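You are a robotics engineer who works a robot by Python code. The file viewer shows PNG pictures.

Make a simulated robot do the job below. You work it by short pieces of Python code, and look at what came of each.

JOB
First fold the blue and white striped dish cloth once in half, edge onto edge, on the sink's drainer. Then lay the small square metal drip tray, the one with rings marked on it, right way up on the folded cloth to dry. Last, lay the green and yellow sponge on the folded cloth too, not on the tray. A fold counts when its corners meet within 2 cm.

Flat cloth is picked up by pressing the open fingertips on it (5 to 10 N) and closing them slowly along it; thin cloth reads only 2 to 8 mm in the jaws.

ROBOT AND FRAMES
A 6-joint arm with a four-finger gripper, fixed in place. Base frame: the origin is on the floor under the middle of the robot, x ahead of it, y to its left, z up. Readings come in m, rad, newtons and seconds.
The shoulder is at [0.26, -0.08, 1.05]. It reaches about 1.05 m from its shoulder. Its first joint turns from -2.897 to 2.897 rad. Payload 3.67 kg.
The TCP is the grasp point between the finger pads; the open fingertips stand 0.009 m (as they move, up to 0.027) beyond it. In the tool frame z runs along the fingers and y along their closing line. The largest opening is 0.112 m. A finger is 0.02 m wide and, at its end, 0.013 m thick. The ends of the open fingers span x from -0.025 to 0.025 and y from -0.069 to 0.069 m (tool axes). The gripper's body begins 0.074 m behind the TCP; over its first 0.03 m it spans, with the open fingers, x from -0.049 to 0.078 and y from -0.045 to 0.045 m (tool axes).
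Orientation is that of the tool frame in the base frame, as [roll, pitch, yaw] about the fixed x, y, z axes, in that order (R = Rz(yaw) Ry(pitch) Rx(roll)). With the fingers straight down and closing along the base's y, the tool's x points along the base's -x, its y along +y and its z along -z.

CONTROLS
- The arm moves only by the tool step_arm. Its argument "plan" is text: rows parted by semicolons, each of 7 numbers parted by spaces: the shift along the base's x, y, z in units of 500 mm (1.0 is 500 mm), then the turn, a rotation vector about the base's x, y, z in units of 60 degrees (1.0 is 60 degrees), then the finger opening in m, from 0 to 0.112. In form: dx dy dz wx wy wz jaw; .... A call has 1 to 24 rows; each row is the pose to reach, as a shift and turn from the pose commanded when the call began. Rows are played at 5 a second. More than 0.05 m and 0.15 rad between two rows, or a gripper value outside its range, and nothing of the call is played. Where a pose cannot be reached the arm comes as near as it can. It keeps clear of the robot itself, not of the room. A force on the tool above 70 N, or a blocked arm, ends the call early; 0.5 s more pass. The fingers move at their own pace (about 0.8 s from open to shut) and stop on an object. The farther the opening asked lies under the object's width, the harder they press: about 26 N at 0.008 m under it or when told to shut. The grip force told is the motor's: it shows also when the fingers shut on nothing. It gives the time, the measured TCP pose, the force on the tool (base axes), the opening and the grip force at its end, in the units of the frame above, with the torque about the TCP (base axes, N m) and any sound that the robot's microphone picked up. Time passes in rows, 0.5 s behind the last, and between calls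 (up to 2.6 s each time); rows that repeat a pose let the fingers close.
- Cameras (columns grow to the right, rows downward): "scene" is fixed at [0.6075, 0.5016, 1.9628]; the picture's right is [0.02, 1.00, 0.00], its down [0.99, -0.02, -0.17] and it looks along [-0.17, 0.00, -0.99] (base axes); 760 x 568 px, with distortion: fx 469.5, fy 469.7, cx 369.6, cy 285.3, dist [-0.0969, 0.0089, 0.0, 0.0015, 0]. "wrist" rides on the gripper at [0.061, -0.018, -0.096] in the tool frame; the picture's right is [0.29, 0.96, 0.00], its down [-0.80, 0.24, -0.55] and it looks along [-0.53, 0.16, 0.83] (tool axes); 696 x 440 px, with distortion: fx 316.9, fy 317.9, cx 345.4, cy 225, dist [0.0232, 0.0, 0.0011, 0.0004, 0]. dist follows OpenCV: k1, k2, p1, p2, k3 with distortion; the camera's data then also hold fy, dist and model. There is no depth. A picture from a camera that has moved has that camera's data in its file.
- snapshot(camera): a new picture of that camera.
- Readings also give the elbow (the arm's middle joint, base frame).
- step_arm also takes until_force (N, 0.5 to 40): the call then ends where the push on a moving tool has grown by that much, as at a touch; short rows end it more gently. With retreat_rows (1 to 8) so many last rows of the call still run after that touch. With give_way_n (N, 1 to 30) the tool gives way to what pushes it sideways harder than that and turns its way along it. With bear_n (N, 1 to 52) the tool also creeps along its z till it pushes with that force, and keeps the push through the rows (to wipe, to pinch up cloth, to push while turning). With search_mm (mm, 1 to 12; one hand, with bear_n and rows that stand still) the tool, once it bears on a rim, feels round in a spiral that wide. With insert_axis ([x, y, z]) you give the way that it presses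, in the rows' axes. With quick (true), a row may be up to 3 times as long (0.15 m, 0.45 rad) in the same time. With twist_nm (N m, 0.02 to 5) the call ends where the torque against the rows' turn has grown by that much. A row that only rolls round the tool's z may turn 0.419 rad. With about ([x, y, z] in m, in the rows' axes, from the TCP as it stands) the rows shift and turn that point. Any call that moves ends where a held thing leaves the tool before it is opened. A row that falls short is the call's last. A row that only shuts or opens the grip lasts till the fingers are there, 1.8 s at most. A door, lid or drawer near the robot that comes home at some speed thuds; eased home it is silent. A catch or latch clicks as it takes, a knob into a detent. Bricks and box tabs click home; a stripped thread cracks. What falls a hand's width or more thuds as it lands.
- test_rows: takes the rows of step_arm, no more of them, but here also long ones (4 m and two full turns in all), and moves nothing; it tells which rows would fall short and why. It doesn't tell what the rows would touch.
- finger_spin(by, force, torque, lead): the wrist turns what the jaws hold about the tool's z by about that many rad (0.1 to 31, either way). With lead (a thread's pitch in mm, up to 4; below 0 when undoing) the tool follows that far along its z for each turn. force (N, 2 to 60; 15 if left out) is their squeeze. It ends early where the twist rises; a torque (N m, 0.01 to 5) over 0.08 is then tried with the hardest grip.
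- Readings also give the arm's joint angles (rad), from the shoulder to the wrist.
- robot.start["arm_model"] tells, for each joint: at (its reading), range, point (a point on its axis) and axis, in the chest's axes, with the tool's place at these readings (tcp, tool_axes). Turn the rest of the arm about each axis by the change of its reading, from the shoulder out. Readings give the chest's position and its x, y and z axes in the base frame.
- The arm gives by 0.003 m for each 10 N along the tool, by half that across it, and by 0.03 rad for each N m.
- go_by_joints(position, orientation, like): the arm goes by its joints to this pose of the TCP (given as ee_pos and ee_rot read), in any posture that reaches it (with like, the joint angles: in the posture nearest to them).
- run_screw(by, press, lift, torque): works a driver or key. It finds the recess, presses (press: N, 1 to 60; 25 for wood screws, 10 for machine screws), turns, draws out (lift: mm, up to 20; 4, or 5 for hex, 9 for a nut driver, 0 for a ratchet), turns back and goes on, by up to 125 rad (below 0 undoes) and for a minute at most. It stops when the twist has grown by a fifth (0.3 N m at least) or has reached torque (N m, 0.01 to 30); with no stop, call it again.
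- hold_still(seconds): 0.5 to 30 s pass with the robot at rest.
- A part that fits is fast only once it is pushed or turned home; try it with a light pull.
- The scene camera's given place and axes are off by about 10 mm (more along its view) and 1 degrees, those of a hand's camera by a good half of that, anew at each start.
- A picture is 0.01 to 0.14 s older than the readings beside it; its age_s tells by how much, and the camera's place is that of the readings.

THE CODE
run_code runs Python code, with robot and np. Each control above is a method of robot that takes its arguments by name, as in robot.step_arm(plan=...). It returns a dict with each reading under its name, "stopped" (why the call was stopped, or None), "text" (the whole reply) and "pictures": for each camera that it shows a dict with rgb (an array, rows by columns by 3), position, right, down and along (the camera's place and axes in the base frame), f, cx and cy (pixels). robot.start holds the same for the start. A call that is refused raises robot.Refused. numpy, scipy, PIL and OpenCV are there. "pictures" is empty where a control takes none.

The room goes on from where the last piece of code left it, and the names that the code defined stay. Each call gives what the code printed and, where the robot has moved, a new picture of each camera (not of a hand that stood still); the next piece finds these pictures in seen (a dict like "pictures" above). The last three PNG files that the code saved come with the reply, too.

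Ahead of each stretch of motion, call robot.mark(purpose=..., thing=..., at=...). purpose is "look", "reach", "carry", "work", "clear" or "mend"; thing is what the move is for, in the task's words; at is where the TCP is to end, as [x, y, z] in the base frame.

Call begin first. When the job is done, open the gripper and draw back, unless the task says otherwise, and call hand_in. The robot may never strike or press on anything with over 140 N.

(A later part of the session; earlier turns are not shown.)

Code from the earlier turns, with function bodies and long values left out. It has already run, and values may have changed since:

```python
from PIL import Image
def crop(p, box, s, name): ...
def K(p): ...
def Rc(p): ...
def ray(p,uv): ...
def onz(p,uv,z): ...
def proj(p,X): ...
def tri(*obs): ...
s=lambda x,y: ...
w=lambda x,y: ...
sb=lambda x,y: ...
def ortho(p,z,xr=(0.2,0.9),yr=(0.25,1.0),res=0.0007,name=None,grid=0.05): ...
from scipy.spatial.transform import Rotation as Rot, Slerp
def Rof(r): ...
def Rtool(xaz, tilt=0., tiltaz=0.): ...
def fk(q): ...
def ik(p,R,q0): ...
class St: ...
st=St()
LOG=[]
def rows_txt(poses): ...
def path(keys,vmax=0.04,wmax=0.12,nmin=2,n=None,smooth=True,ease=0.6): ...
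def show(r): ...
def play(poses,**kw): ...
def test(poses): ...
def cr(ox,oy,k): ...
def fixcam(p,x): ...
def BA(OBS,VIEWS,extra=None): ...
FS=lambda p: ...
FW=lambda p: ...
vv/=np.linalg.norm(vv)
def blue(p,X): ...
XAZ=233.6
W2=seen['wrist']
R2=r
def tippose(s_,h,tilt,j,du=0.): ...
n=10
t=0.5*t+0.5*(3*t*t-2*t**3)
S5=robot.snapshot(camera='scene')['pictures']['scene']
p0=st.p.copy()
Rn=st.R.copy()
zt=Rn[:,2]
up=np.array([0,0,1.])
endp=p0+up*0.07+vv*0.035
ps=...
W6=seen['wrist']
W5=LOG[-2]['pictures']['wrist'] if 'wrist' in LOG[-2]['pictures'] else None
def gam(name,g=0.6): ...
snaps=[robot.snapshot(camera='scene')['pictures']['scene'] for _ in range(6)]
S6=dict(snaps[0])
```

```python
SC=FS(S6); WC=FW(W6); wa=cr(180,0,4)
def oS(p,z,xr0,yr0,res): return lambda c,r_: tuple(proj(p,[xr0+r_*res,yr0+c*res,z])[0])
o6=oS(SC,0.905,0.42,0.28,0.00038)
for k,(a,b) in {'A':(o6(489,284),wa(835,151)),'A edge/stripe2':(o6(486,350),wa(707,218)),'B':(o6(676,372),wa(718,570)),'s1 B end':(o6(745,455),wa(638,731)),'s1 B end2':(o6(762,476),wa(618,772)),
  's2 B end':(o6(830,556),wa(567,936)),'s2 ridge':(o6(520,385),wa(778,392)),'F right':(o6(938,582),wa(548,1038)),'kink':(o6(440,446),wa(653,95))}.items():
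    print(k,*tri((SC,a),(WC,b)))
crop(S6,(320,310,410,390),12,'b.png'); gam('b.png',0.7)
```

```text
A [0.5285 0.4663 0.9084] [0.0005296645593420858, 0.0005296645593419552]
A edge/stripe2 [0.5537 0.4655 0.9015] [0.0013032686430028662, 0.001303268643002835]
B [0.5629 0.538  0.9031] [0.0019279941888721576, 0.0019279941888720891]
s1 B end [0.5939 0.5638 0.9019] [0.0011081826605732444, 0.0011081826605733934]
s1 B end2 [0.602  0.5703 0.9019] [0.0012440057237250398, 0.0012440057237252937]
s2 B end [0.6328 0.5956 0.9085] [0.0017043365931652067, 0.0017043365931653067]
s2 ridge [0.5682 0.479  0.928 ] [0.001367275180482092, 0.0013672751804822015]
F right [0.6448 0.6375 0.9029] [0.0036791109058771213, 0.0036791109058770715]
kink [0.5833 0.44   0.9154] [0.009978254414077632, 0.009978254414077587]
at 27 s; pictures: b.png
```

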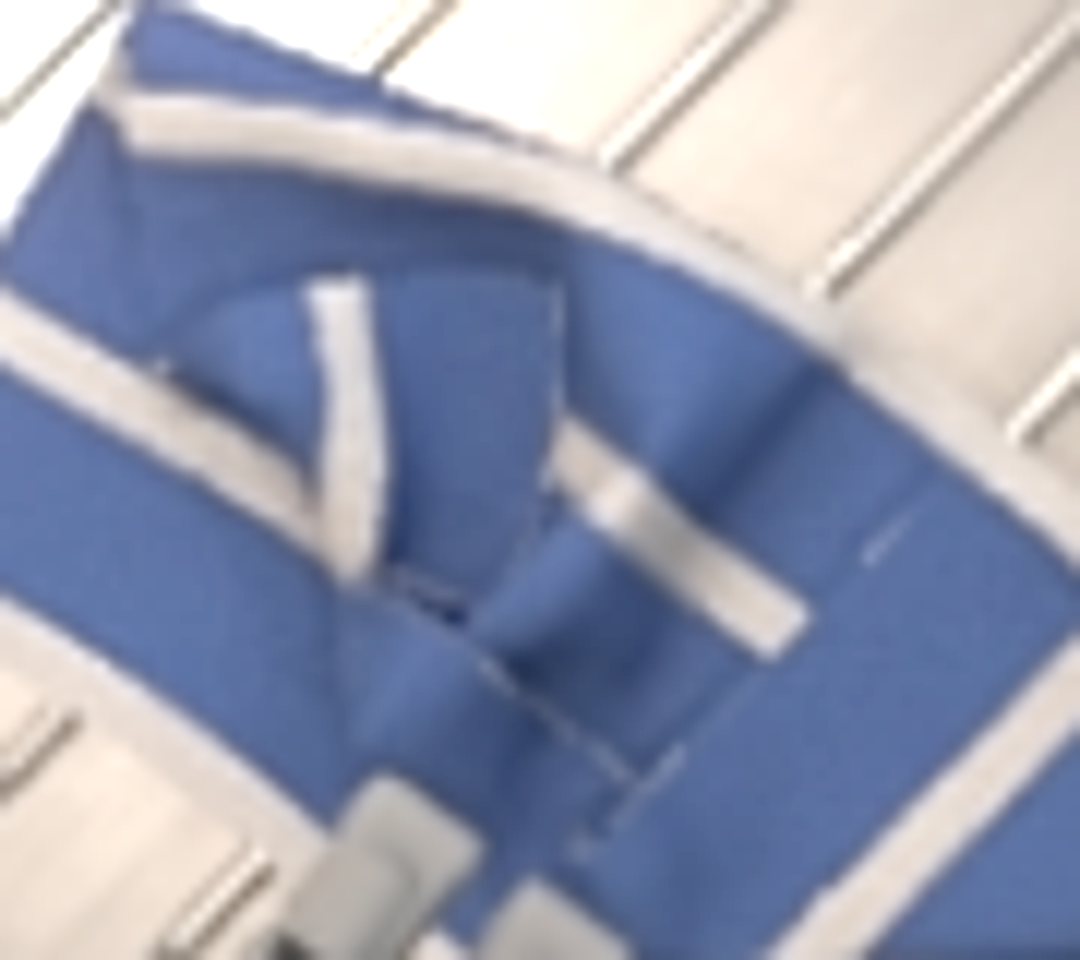

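```python
def toolray(p,r,uv):
    o,d=ray(FW(p),uv); Rt=Rof(r); return Rt.T@(o-np.array(r['ee_pos'])),Rt.T@d
for g,uvL,uvR in [(0.112,(207,100),(531,201)),(0.0703,(282,110),(466,169)),(0.05,(311,118),(443,158)),(0.036,(331,122),(424,152)),(0.0025,(374,138),(386,143))]:
    out=[]
    for uv in (uvL,uvR):
        o,d=toolray(W2,R2,uv); out.append(o+d*(0.025-o[0])/d[0])
    print(g,out,out[1][1]-out[0][1])
q=st.last['joint angles']
HB=np.array([-0.025,0,0.026])   # holding corner of the fingertips, tool frame
def holdpose(X,R,j,H=HB): return (np.array(X)-R@H,R,j)
for nm,X,R in [('graspB',[0.608,0.534,0.90],Rtool(0,62,0)),('midB',[0.66,0.545,0.97],Rtool(0,30,30)),('relB',[0.715,0.556,0.91],Rtool(0,25,120)),('relB2',[0.715,0.556,0.91],Rtool(0,20,130)),('relB3',[0.715,0.556,0.91],Rtool(0,0,130)),
   ('graspA',[0.55,0.44,0.90],Rtool(305,62,305)),('relA',[0.565,0.35,0.91],Rtool(290,20,110))]:
    p,_,_=holdpose(X,R,0); qq,e=ik(p,R,[-1.2,.8,0,1.2,-.5,1.2,-1.5]); print(nm,p,qq,round(e,4),fk(qq)[2][5])
```

```text
0.112 [array([ 0.025 , -0.0601,  0.015 ]), array([0.025 , 0.0613, 0.0093])] 0.12135173843726932
0.0703 [array([ 0.025 , -0.0374,  0.0297]), array([0.025 , 0.0398, 0.0251])] 0.07713766985268619
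0.05 [array([ 0.025 , -0.026 ,  0.0309]), array([0.025 , 0.0311, 0.0309])] 0.0571195180617219
0.036 [array([ 0.025 , -0.018 ,  0.0338]), array([0.025 , 0.0225, 0.0313])] 0.04046106533317169
0.0025 [array([0.025 , 0.0001, 0.0297]), array([0.025 , 0.0051, 0.0279])] 0.004951663599077255
graspB [0.5968 0.534  0.9343] [-1.3769  0.8214  0.      1.7712 -1.456   1.0595 -0.6275] 0.0 [0.388  0.5341 1.0453]
midB [0.6712 0.537  1.0033] [-1.1555  0.6387  0.      1.5591 -0.5663  0.5829 -1.565 ] 0.0 [0.5688 0.478  1.2082]
relB [0.7449 0.5475 0.9283] [-0.872   1.0634  0.      0.7454  0.4386  1.209  -2.4014] 0.0 [0.7949 0.461  1.1427]
relB2 [0.7451 0.5499 0.9289] [-0.8952  1.1542  0.      0.5499  0.3487  1.3783 -2.3035] 0.0 [0.7971 0.4881 1.1512]
relB3 [0.74  0.556 0.936] [-1.0099  1.2742  0.      0.3047 -0.      1.5626 -2.1317] 0.0 [0.74   0.5561 1.1725]
graspA [0.5436 0.4492 0.9343] [-1.4154  1.0217  0.      1.287  -0.6684  1.7262 -0.5461] 0.0 [0.4239 0.6203 1.0453]
relA [0.5761 0.3196 0.9259] [-0.8798  0.4194  0.      1.9773  0.5246  0.6296 -1.4499] 0.0 [0.6039 0.2436 1.1481]
at 27 s; pictures: none, as the robot has not moved
```

```python
def Rtv(xaz,tv): 
    tv=np.array(tv,float); return Rtool(xaz,np.linalg.norm(tv),np.degrees(np.arctan2(tv[1],tv[0])))
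def tvec(t,az): return t*np.array([np.cos(np.radians(az)),np.sin(np.radians(az))])
def easef(n,e=0.5):
    t=np.arange(1,n+1)/n; return (1-e)*t+e*(3*t*t-2*t**3)
def steps(ps):
    pp=[(st.p,st.R,st.j)]+list(ps)
    return max(np.linalg.norm(a[0]-b[0]) for a,b in zip(pp,pp[1:])), max(Rot.from_matrix(b[1]@a[1].T).magnitude() for a,b in zip(pp,pp[1:]))
def joints(ps,every=4):
    q=st.last['joint angles']
    for i,(p,R,j) in enumerate(ps):
        q,e=ik(p,R,q)
        if i%every==0 or i==len(ps)-1 or e>1e-3: print(i,p,np.round(q,2),round(e,4),'wrist',np.round(fk(q)[2][5],3))
XB=np.array([0.606,0.534,0.90]); RB=Rtool(0,62,0)
pe=holdpose(XB+[0,0,0.035],RB,0.05)[0]
ps=[]
for k in easef(24,0.3):
    ps.append((st.p+(pe-st.p)*k+up*0.025*np.sin(np.pi*k),Rtv(XAZ+(360-XAZ)*k,tvec(50,144)*(1-k)+tvec(62,0)*k),0.036 if k<0.5 else 0.05))
print(steps(ps)); joints(ps); test(ps)
```

```text
(np.float64(0.00669907814290073), 0.14766220320553475)
0 [0.6664 0.4402 1.0057] [-0.72  0.81  0.    1.13  0.81  1.46 -0.49] 0.0 wrist [0.804 0.335 1.167]
4 [0.6554 0.4546 1.0114] [-0.83  0.69  0.    1.26  0.61  1.21 -0.74] 0.0 wrist [0.742 0.36  1.21 ]
8 [0.6423 0.4718 1.0144] [-0.98  0.59  0.    1.43  0.3   0.91 -0.91] 0.0 wrist [0.658 0.395 1.238]
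12 [0.6282 0.4903 1.0099] [-1.15  0.54  0.    1.62 -0.25  0.67 -0.83] 0.0 wrist [0.565 0.437 1.231]
16 [0.6144 0.5083 0.9971] [-1.26  0.57  0.    1.78 -0.93  0.68 -0.58] 0.0 wrist [0.48  0.478 1.189]
20 [0.6022 0.5243 0.9806] [-1.34  0.68  0.    1.8  -1.3   0.9  -0.59] 0.0 wrist [0.417 0.514 1.127]
23 [0.5948 0.534  0.9693] [-1.38  0.77  0.    1.77 -1.42  1.07 -0.69] 0.0 wrist [0.386 0.534 1.08 ]
every row is in reach
at 27 s; pictures: scene, wrist
```

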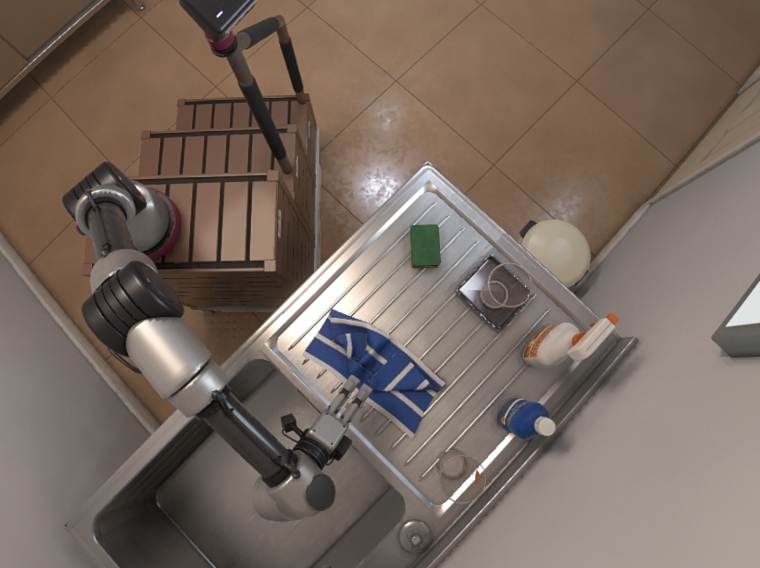

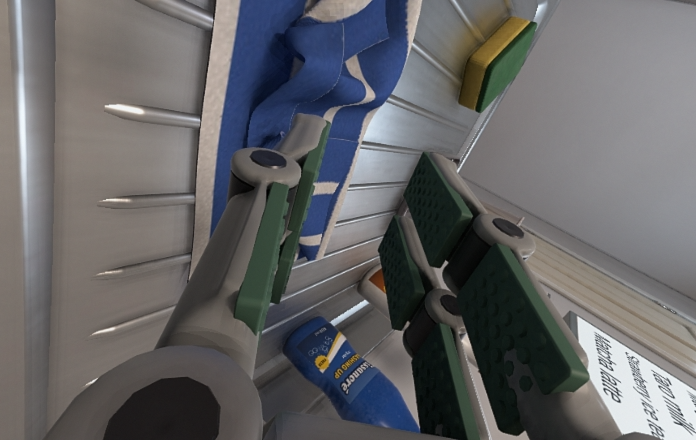

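```python
robot.mark(purpose='reach',thing='far corner of the dish cloth',at=[float(v) for v in holdpose(XB,RB,0)[0]])
r=play(ps); R7=r
W7=robot.snapshot(camera='wrist')['pictures']['wrist']; S7=robot.snapshot(camera='scene')['pictures']['scene']
crop(W7,(100,60,600,440),2,'a.png'); gam('a.png',0.75)
ortho(FW(W7),0.902,xr=(0.46,0.80),yr=(0.32,0.68),res=0.00036,name='o_w.png',grid=0.02); gam('o_w.png',0.75)
```

```text
t 32.3 pos [0.5923, 0.5356, 0.9664] rot [-3.141, -1.081, -0.002] F [0.8, 1.2, -0.6] T [-0.05, 0.01, -0.02] gap 0.0499 grip 0.2 stopped None
    joint angles: [-1.391, 0.768, 0.0, 1.768, -1.415, 1.075, -0.689] | joints allow a turn about the tool's z of: [3.665, -2.269]
at 32 s; pictures: scene, wrist, a.png, o_w.png
```

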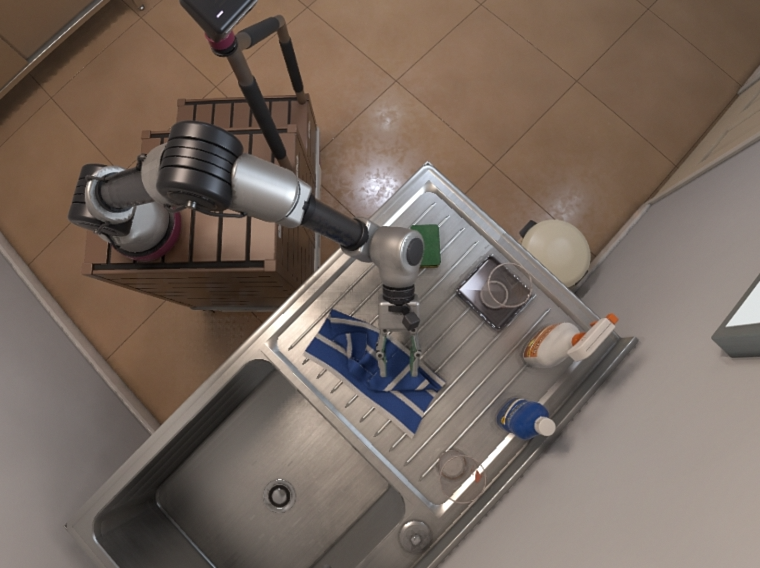

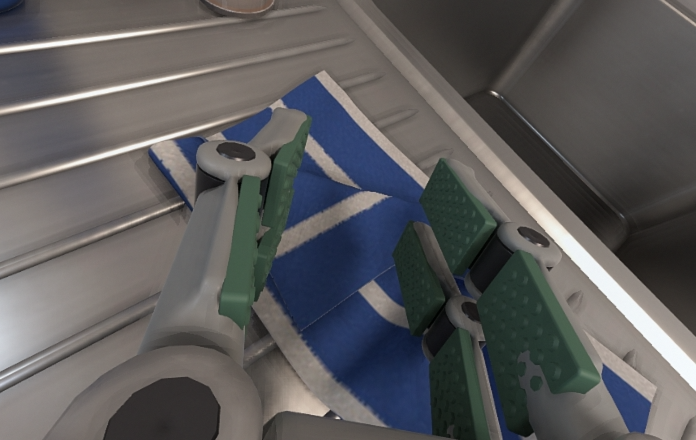

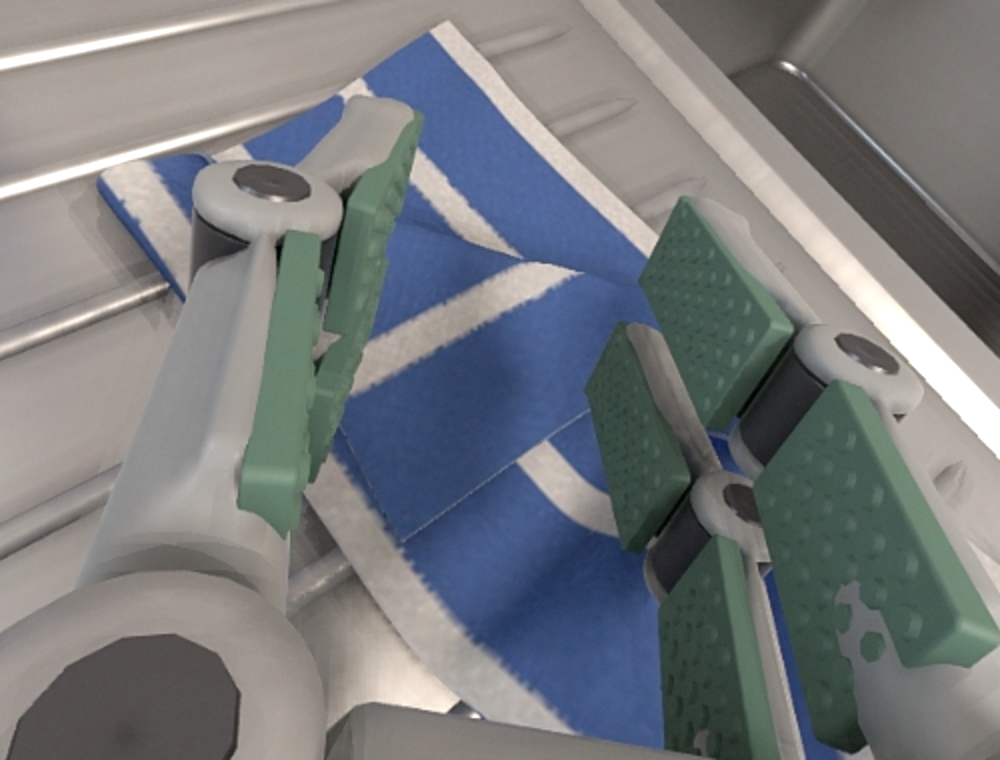

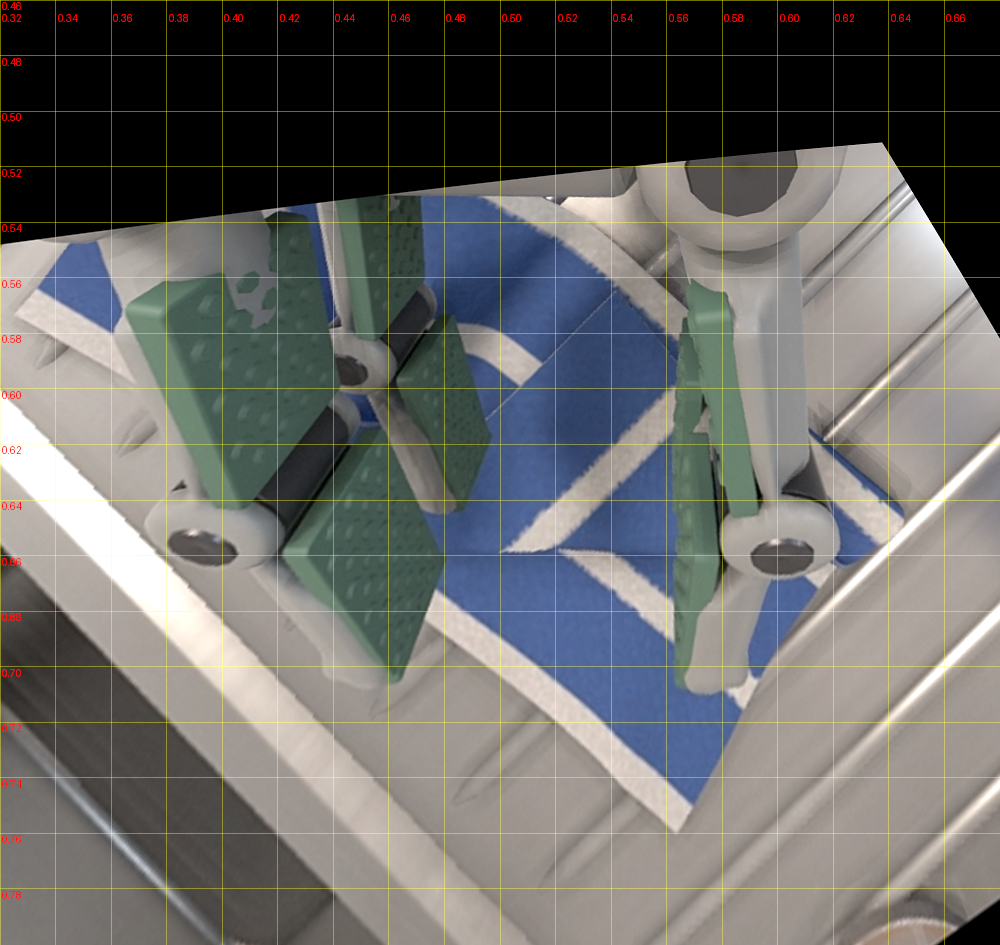

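```python
p0=st.p.copy()
ps=[(p0+np.array([0.002,0.001,0])*min(1,k*3)-up*0.042*k,st.R,0.05) for k in np.arange(1,9)/8]
r=play(ps,until_force=2.5)
print('hold corner',np.array(r['ee_pos'])+Rof(r)@HB)
```

```text
t 34.5 pos [0.5939, 0.5361, 0.9311] rot [-3.14, -1.081, -0.002] F [0.9, -1.3, 2.0] T [-0.01, 0.02, -0.02] gap 0.0505 grip 0.4 stopped stopped in row 8: the force on the tool changed by as much as was asked; the commanded pose now lies on the row's line, as far along as the tool got
    joint angles: [-1.384, 0.824, 0.0, 1.768, -1.449, 1.063, -0.627] | joints allow a turn about the tool's z of: [3.491, -2.269] | stopped in row 8: the force on the tool changed by as much as was asked; the commanded pose now lies on the row's line, as far along as the tool got
hold corner [0.6051 0.5361 0.8968]
at 35 s; pictures: scene, wrist
```

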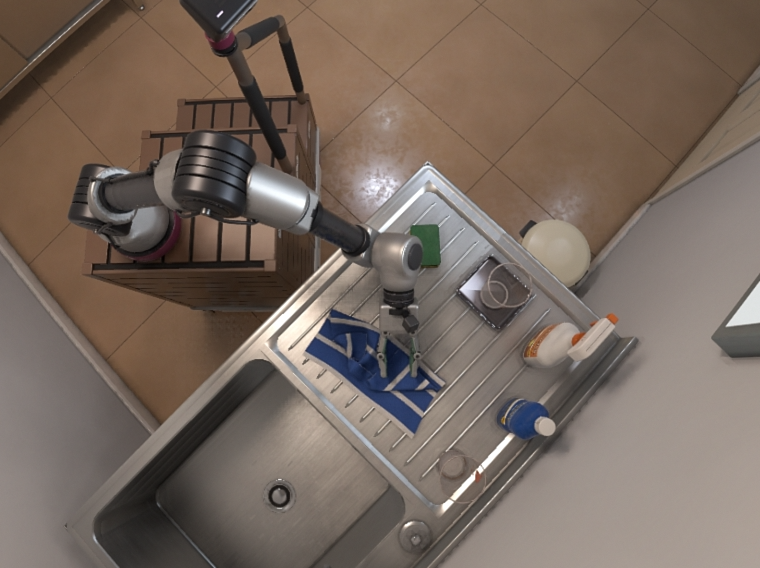

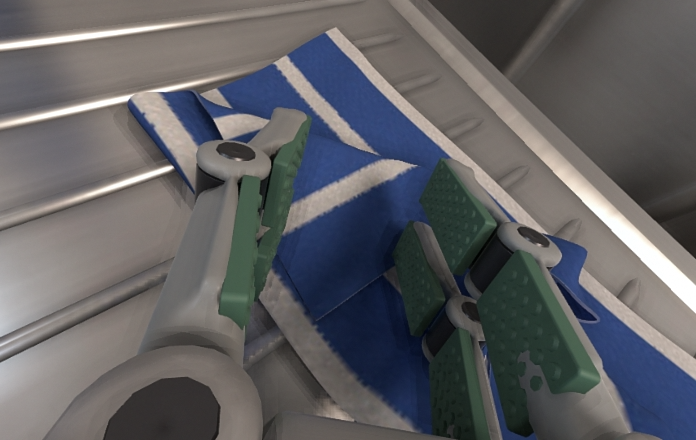

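```python
robot.mark(purpose='work',thing='far corner of the dish cloth',at=[float(v) for v in st.p])
r=play([(st.p,st.R,j) for j in (0.046,0.042,0.038,0.034,0.030,0.030)])
W8=robot.snapshot(camera='wrist')['pictures']['wrist']; S8=robot.snapshot(camera='scene')['pictures']['scene']
crop(W8,(200,100,500,440),3,'a.png'); gam('a.png',0.7)
crop(S8,(290,280,470,450),6,'b.png')
```

```text
t 41.9 pos [0.5942, 0.5345, 0.9324] rot [3.14, -1.082, -0.002] F [0.5, 0.7, 2.8] T [-0.01, -0.04, 0.04] gap 0.0301 grip 0.2 stopped None
    mean force: [0.21, 0.29, 3.01] | joint angles: [-1.384, 0.822, 0.0, 1.77, -1.45, 1.065, -0.627] | joints allow a turn about the tool's z of: [3.491, -2.269]
at 42 s; pictures: scene, wrist, a.png, b.png
```

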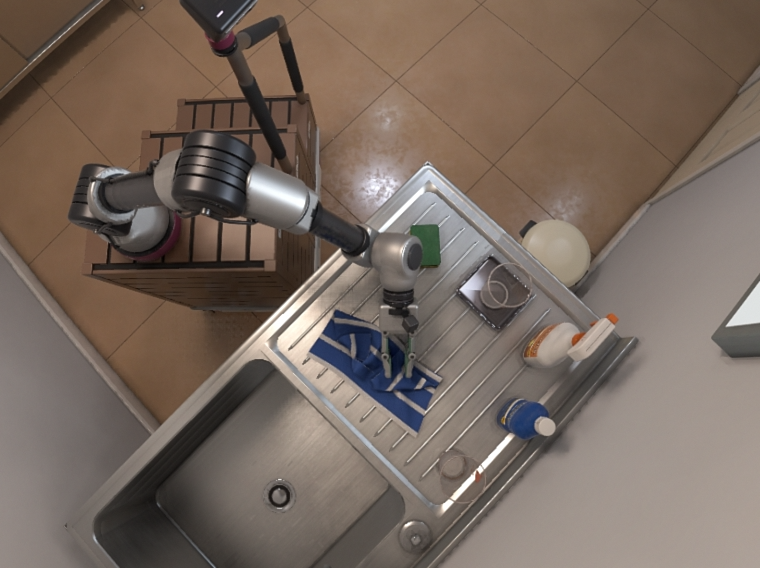

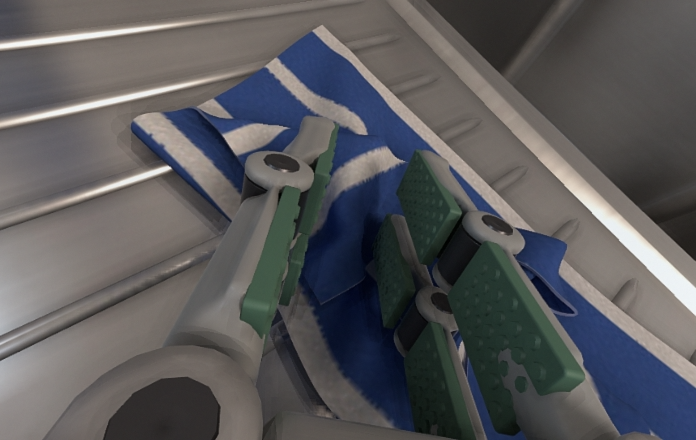

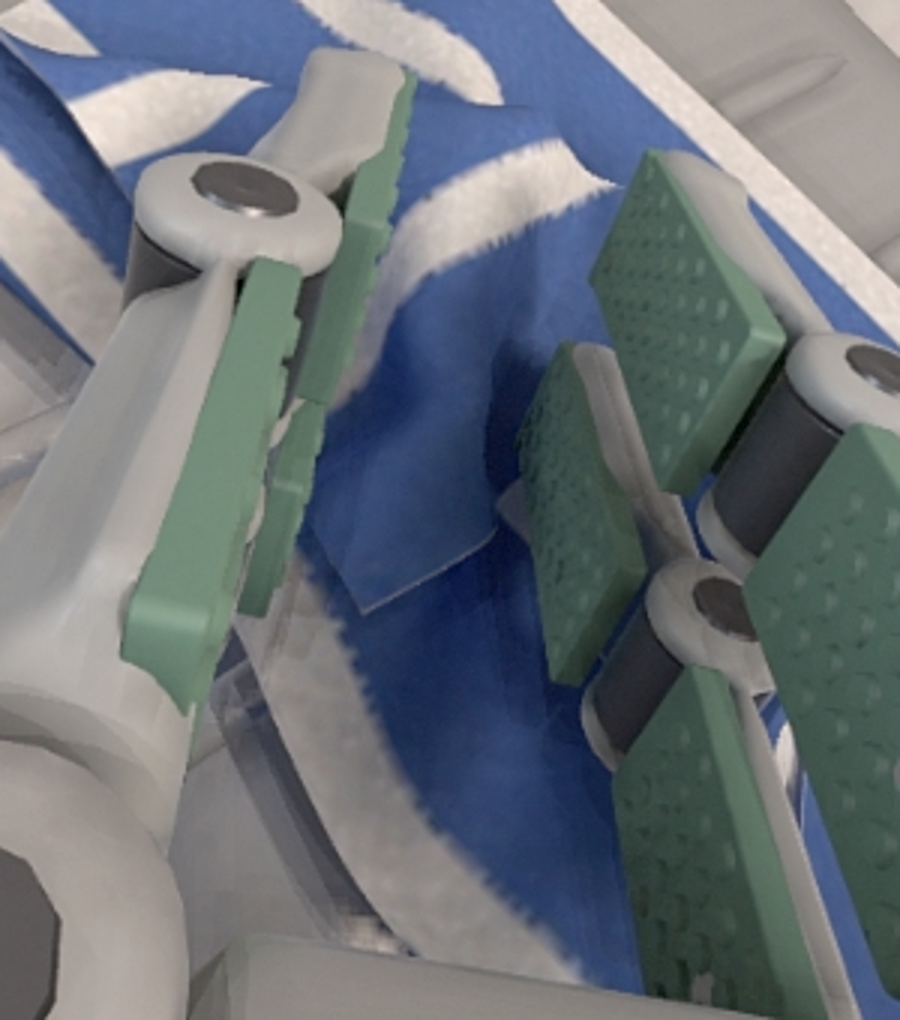

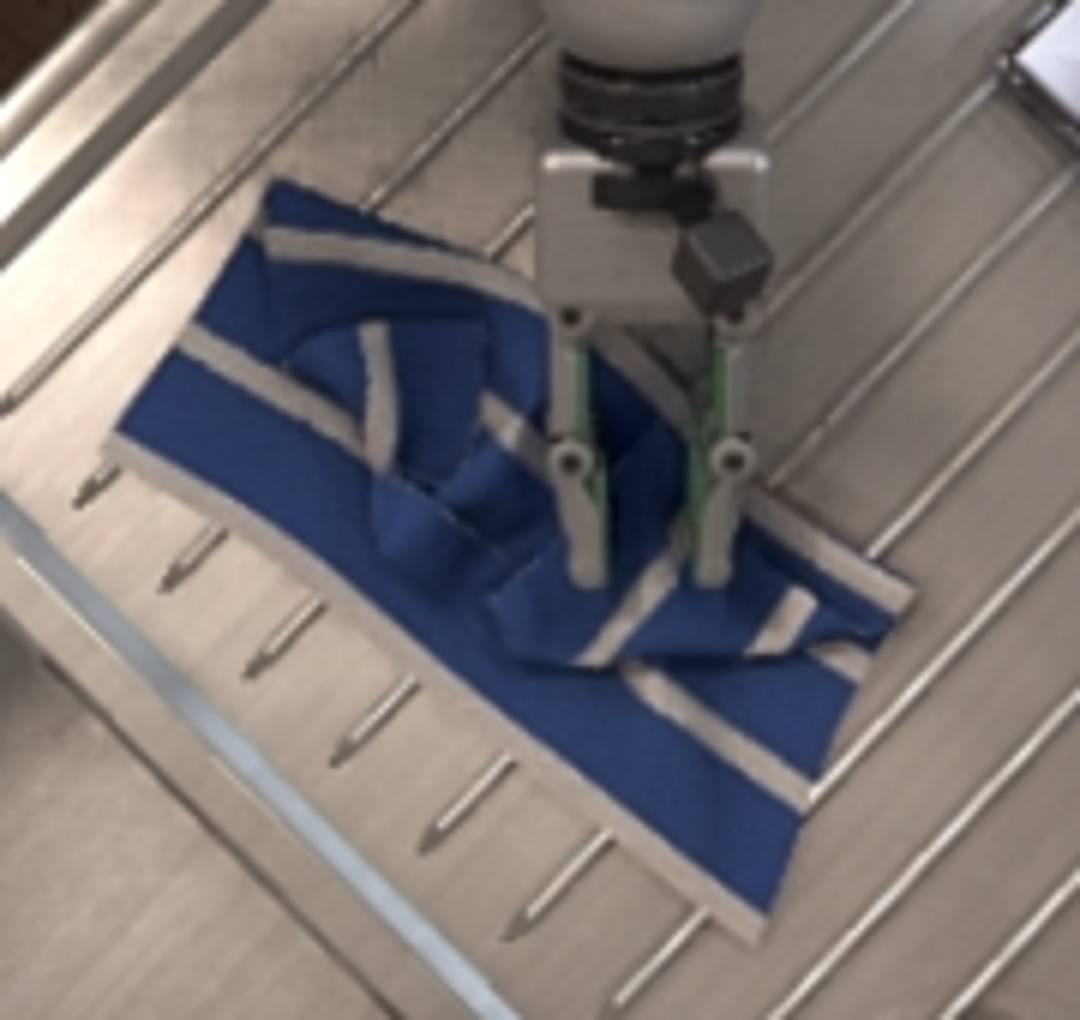

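```python
def avgsnap(cam,n=6):
    sn=[robot.snapshot(camera=cam)['pictures'][cam] for _ in range(n)]
    q=dict(sn[0]); q['rgb']=np.mean([x['rgb'] for x in sn],0).round().astype(np.uint8); return q
W8=avgsnap('wrist'); S8=avgsnap('scene'); R8=st.last
crop(W8,(260,180,420,380),6,'a.png'); gam('a.png',0.55)
crop(S8,(375,330,425,385),20,'b.png'); gam('b.png',0.55)
```

```text
at 42 s; pictures: a.png, b.png
```

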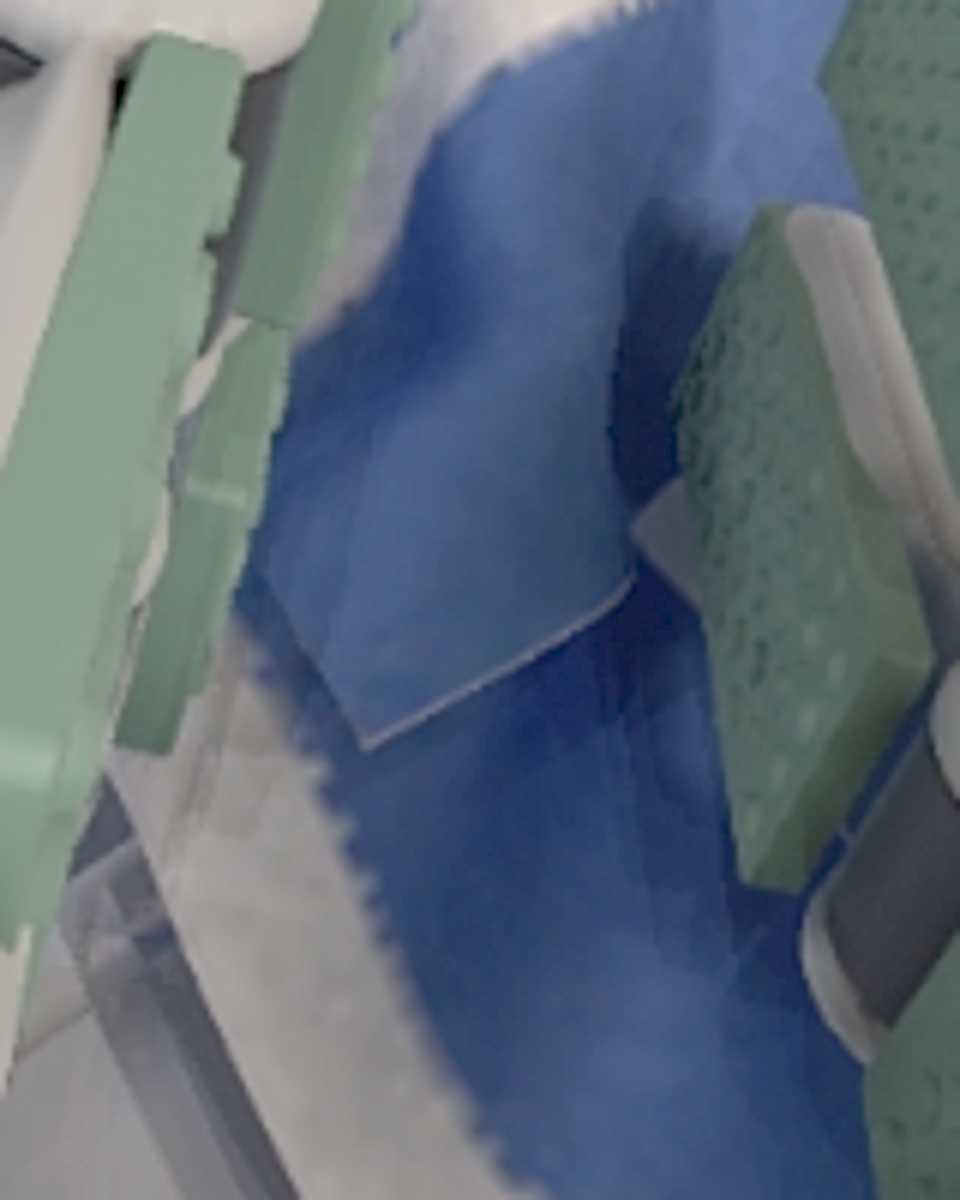

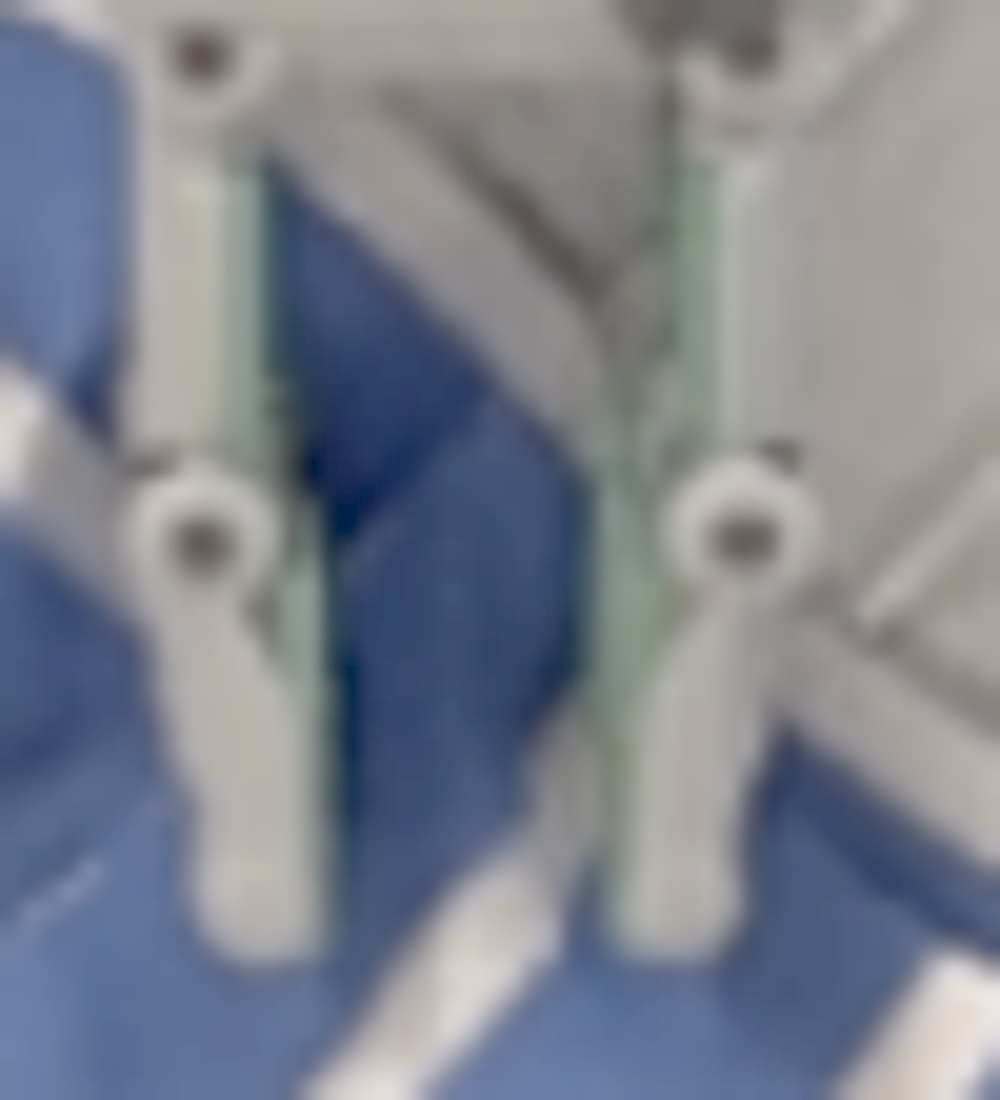

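```python
wa=cr(260,180,6); sbb=cr(375,330,20)
WC=FW(W8); SC=FS(S8)
print(WC['position'])
print('tip',*tri((SC,sbb(497,397)),(WC,wa(368,750))))
print('kink',*tri((SC,sbb(345,590)),(WC,wa(632,578))))
for z in (0.902,0.91,0.92,0.93):
    print(z,'tip',onz(WC,wa(368,750),z)[:2],onz(SC,sbb(497,397),z)[:2],'stripe w',[onz(WC,wa(*q),z)[:2] for q in [(240,620),(330,800),(400,980),(500,1170)]],'stripe s',[onz(SC,sbb(*q),z)[:2] for q in [(580,475),(490,375),(380,255),(280,160)]])
print('earlier tip',*tri((FW(W7),(300.6,330.6)),(FW(W6),cr(180,0,4)(718,570))))
print('C',*tri((FW(W7),(324,70)),(FS(S7),(414.5,437.6))))
```

```text
[0.5373 0.559  1.0287]
tip [0.5667 0.54   0.9157] [0.002450990033364897, 0.002450990033364987]
kink [0.5868 0.5221 0.9026] [0.0013671541659210176, 0.001367154165920909]
0.902 tip [0.5717 0.5401] [0.5649 0.5385] stripe w [array([0.5786, 0.5503]), array([0.568, 0.542]), array([0.5578, 0.5355]), array([0.548 , 0.5275])] stripe s [array([0.5737, 0.5475]), array([0.5625, 0.5377]), array([0.5489, 0.5258]), array([0.5381, 0.5149])]
0.91 tip [0.5695 0.5413] [0.5652 0.5382] stripe w [array([0.576 , 0.5509]), array([0.566 , 0.5431]), array([0.5565, 0.537 ]), array([0.5473, 0.5295])] stripe s [array([0.574 , 0.5471]), array([0.5628, 0.5374]), array([0.5493, 0.5256]), array([0.5386, 0.5147])]
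0.92 tip [0.5668 0.5428] [0.5656 0.5378] stripe w [array([0.5727, 0.5516]), array([0.5636, 0.5444]), array([0.5548, 0.5389]), array([0.5464, 0.532 ])] stripe s [array([0.5743, 0.5466]), array([0.5632, 0.5371]), array([0.5499, 0.5253]), array([0.5392, 0.5146])]
0.93 tip [0.5641 0.5443] [0.566  0.5374] stripe w [array([0.5695, 0.5522]), array([0.5612, 0.5458]), array([0.5532, 0.5407]), array([0.5456, 0.5344])] stripe s [array([0.5746, 0.5462]), array([0.5636, 0.5367]), array([0.5504, 0.5251]), array([0.5399, 0.5144])]
earlier tip [0.564 0.541 0.902] [0.000655697473415599, 0.0006556974734156344]
C [0.7566 0.5647 0.9043] [0.0017193638964930738, 0.0017193638964929437]
at 42 s; pictures: none, as the robot has not moved
```

```python
p0=st.p.copy()
pe=p0+np.array([-0.024,0.001,0.016])
robot.mark(purpose='reach',thing='far corner of the dish cloth',at=[float(v) for v in pe])
r=play([(p0+np.array(d),st.R,j) for d,j in [((0,0,0.004),0.03),((0,0,0.009),0.034),((-0.005,0,0.014),0.038),((-0.014,0.001,0.016),0.038),((-0.022,0.001,0.016),0.038),((-0.024,0.001,0.016),0.038)]])
W9=avgsnap('wrist'); S9=avgsnap('scene'); R9=r
print('hold corner',np.array(r['ee_pos'])+Rof(r)@HB)
crop(W9,(260,130,440,340),6,'a.png'); gam('a.png',0.55)
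crop(S9,(290,280,470,450),6,'b.png')
```

```text
t 43.5 pos [0.5697, 0.5359, 0.9474] rot [3.135, -1.08, 0.005] F [-0.9, -0.1, 0.4] T [-0.02, -0.01, 0.01] gap 0.0378 grip 0.0 stopped None
    joint angles: [-1.428, 0.792, 0.0, 1.78, -1.403, 1.089, -0.649] | joints allow a turn about the tool's z of: [3.665, -2.269]
hold corner [0.5808 0.5358 0.9131]
at 44 s; pictures: scene, wrist, a.png, b.png
```

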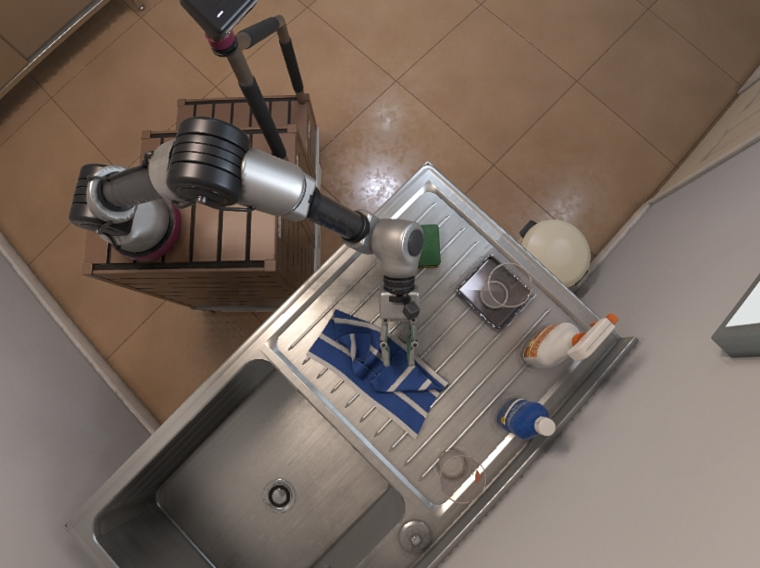

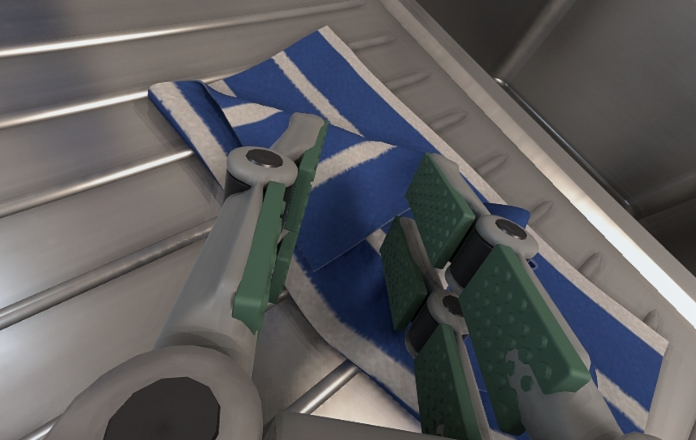

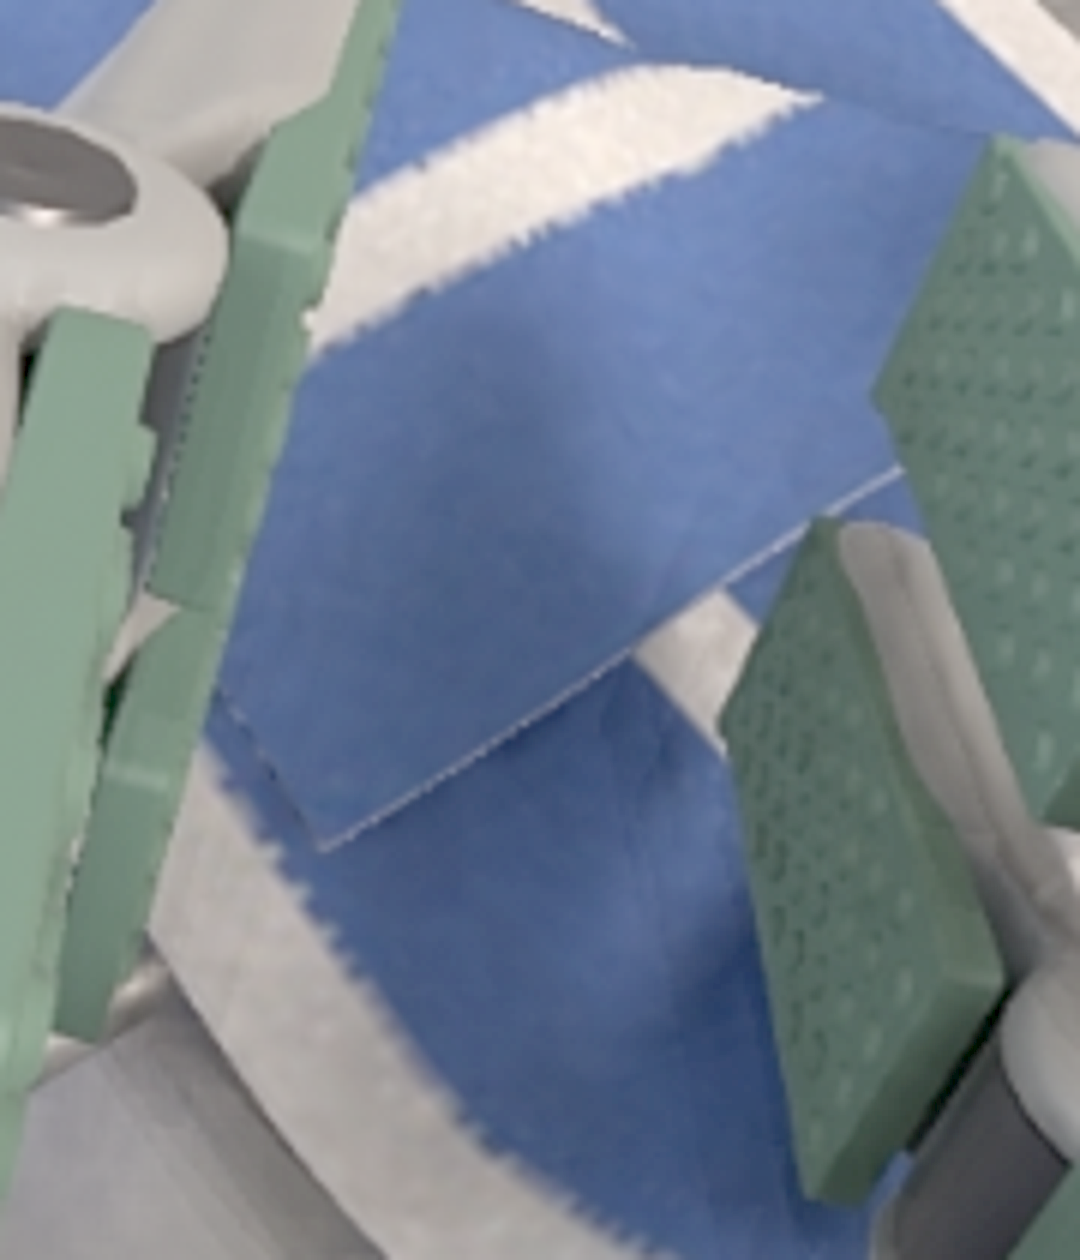

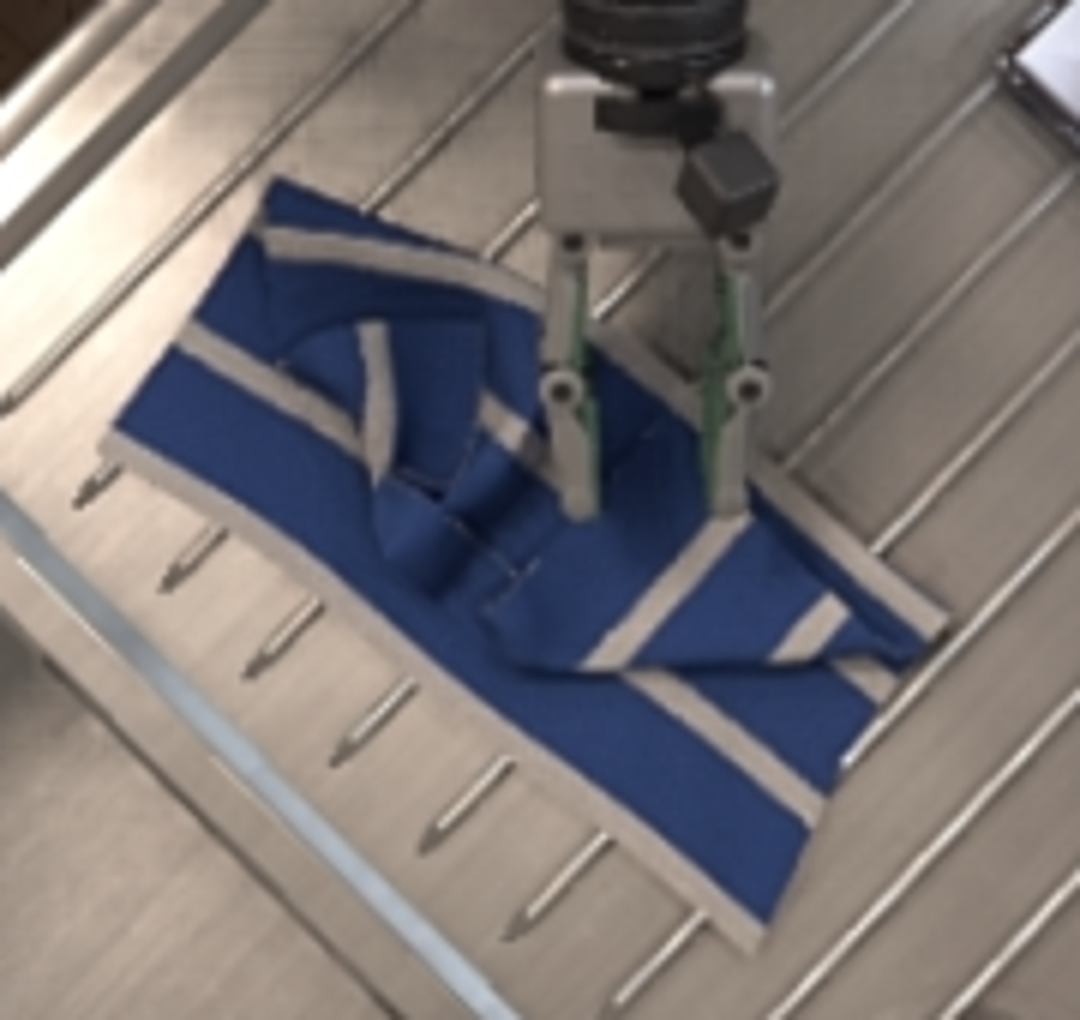

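```python
import shutil, os, scipy
print(os.cpu_count(), np.__version__, scipy.__version__)
print([ (c,shutil.which(c)) for c in ('gcc','cc','g++','clang')])
import importlib.util
print([(m,importlib.util.find_spec(m) is not None) for m in ('numba','matplotlib')])
ortho(FS(S9),0.903,xr=(0.42,0.80),yr=(0.28,0.68),res=0.00038,name='o_s.png',grid=0.02); gam('o_s.png',0.7)
```

```text
2 2.3.5 1.16.1
[('gcc', None), ('cc', None), ('g++', None), ('clang', None)]
[('numba', False), ('matplotlib', False)]
at 44 s; pictures: o_s.png
```

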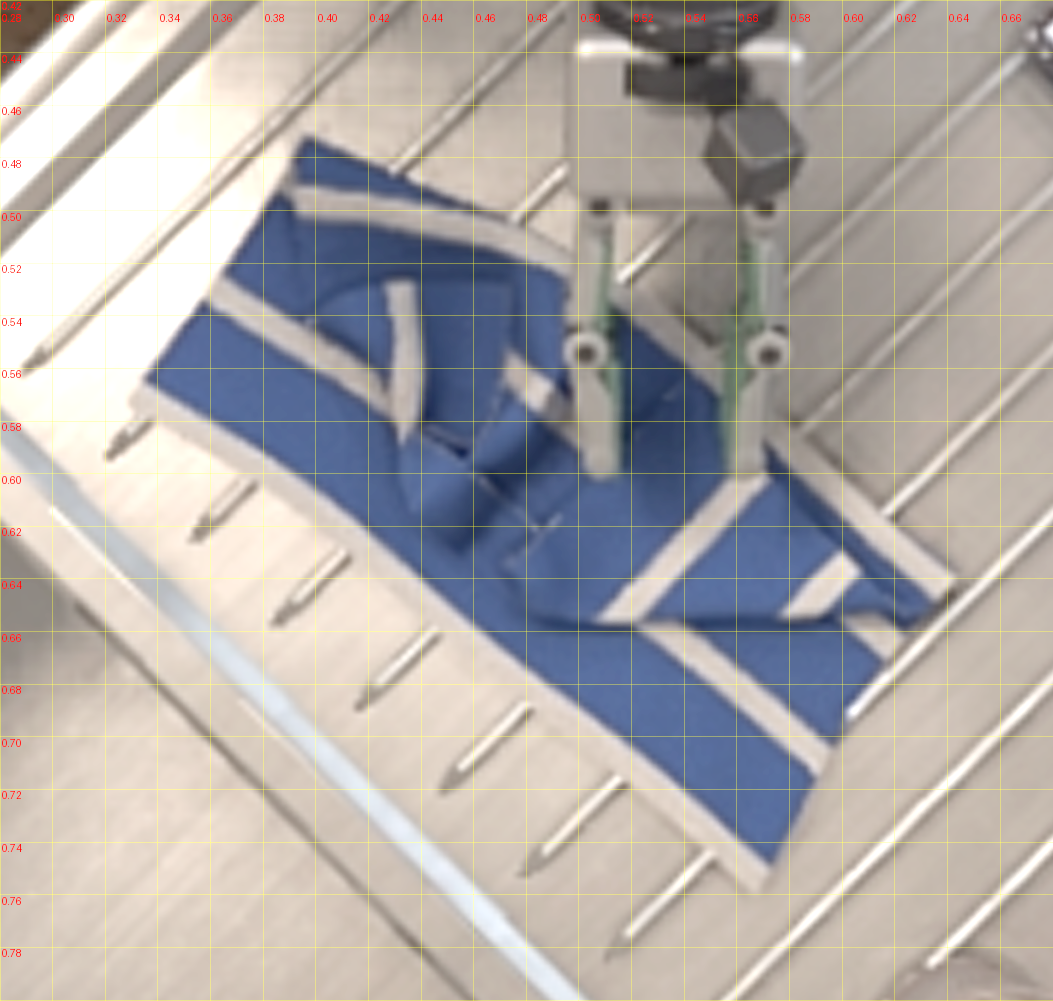

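```python
WC=FW(W9); wa=cr(260,130,6)
for nm,q in [('tip',(325,850)),('AB',(635,655)),('AB',(722,588)),('AB',(900,468)),('side',(218,690))]:
    print(nm,onz(WC,wa(*q),0.903))
print(st.p,st.last['ee_pos'],Rof(st.last))
ortho(WC,0.903,xr=(0.52,0.68),yr=(0.45,0.62),res=0.00017,name='o_w.png',grid=0.01); gam('o_w.png',0.6)
```

```text
tip [0.5669 0.5446 0.903 ]
AB [0.5907 0.5212 0.903 ]
AB [0.5995 0.5138 0.903 ]
AB [0.6176 0.4971 0.903 ]
side [0.5782 0.5557 0.903 ]
[0.5699 0.5371 0.9471] [0.5697, 0.5359, 0.9474] [[ 0.4713 -0.0008  0.882 ]
 [ 0.0024 -1.     -0.0022]
 [ 0.882   0.0031 -0.4713]]
at 44 s; pictures: o_w.png
```

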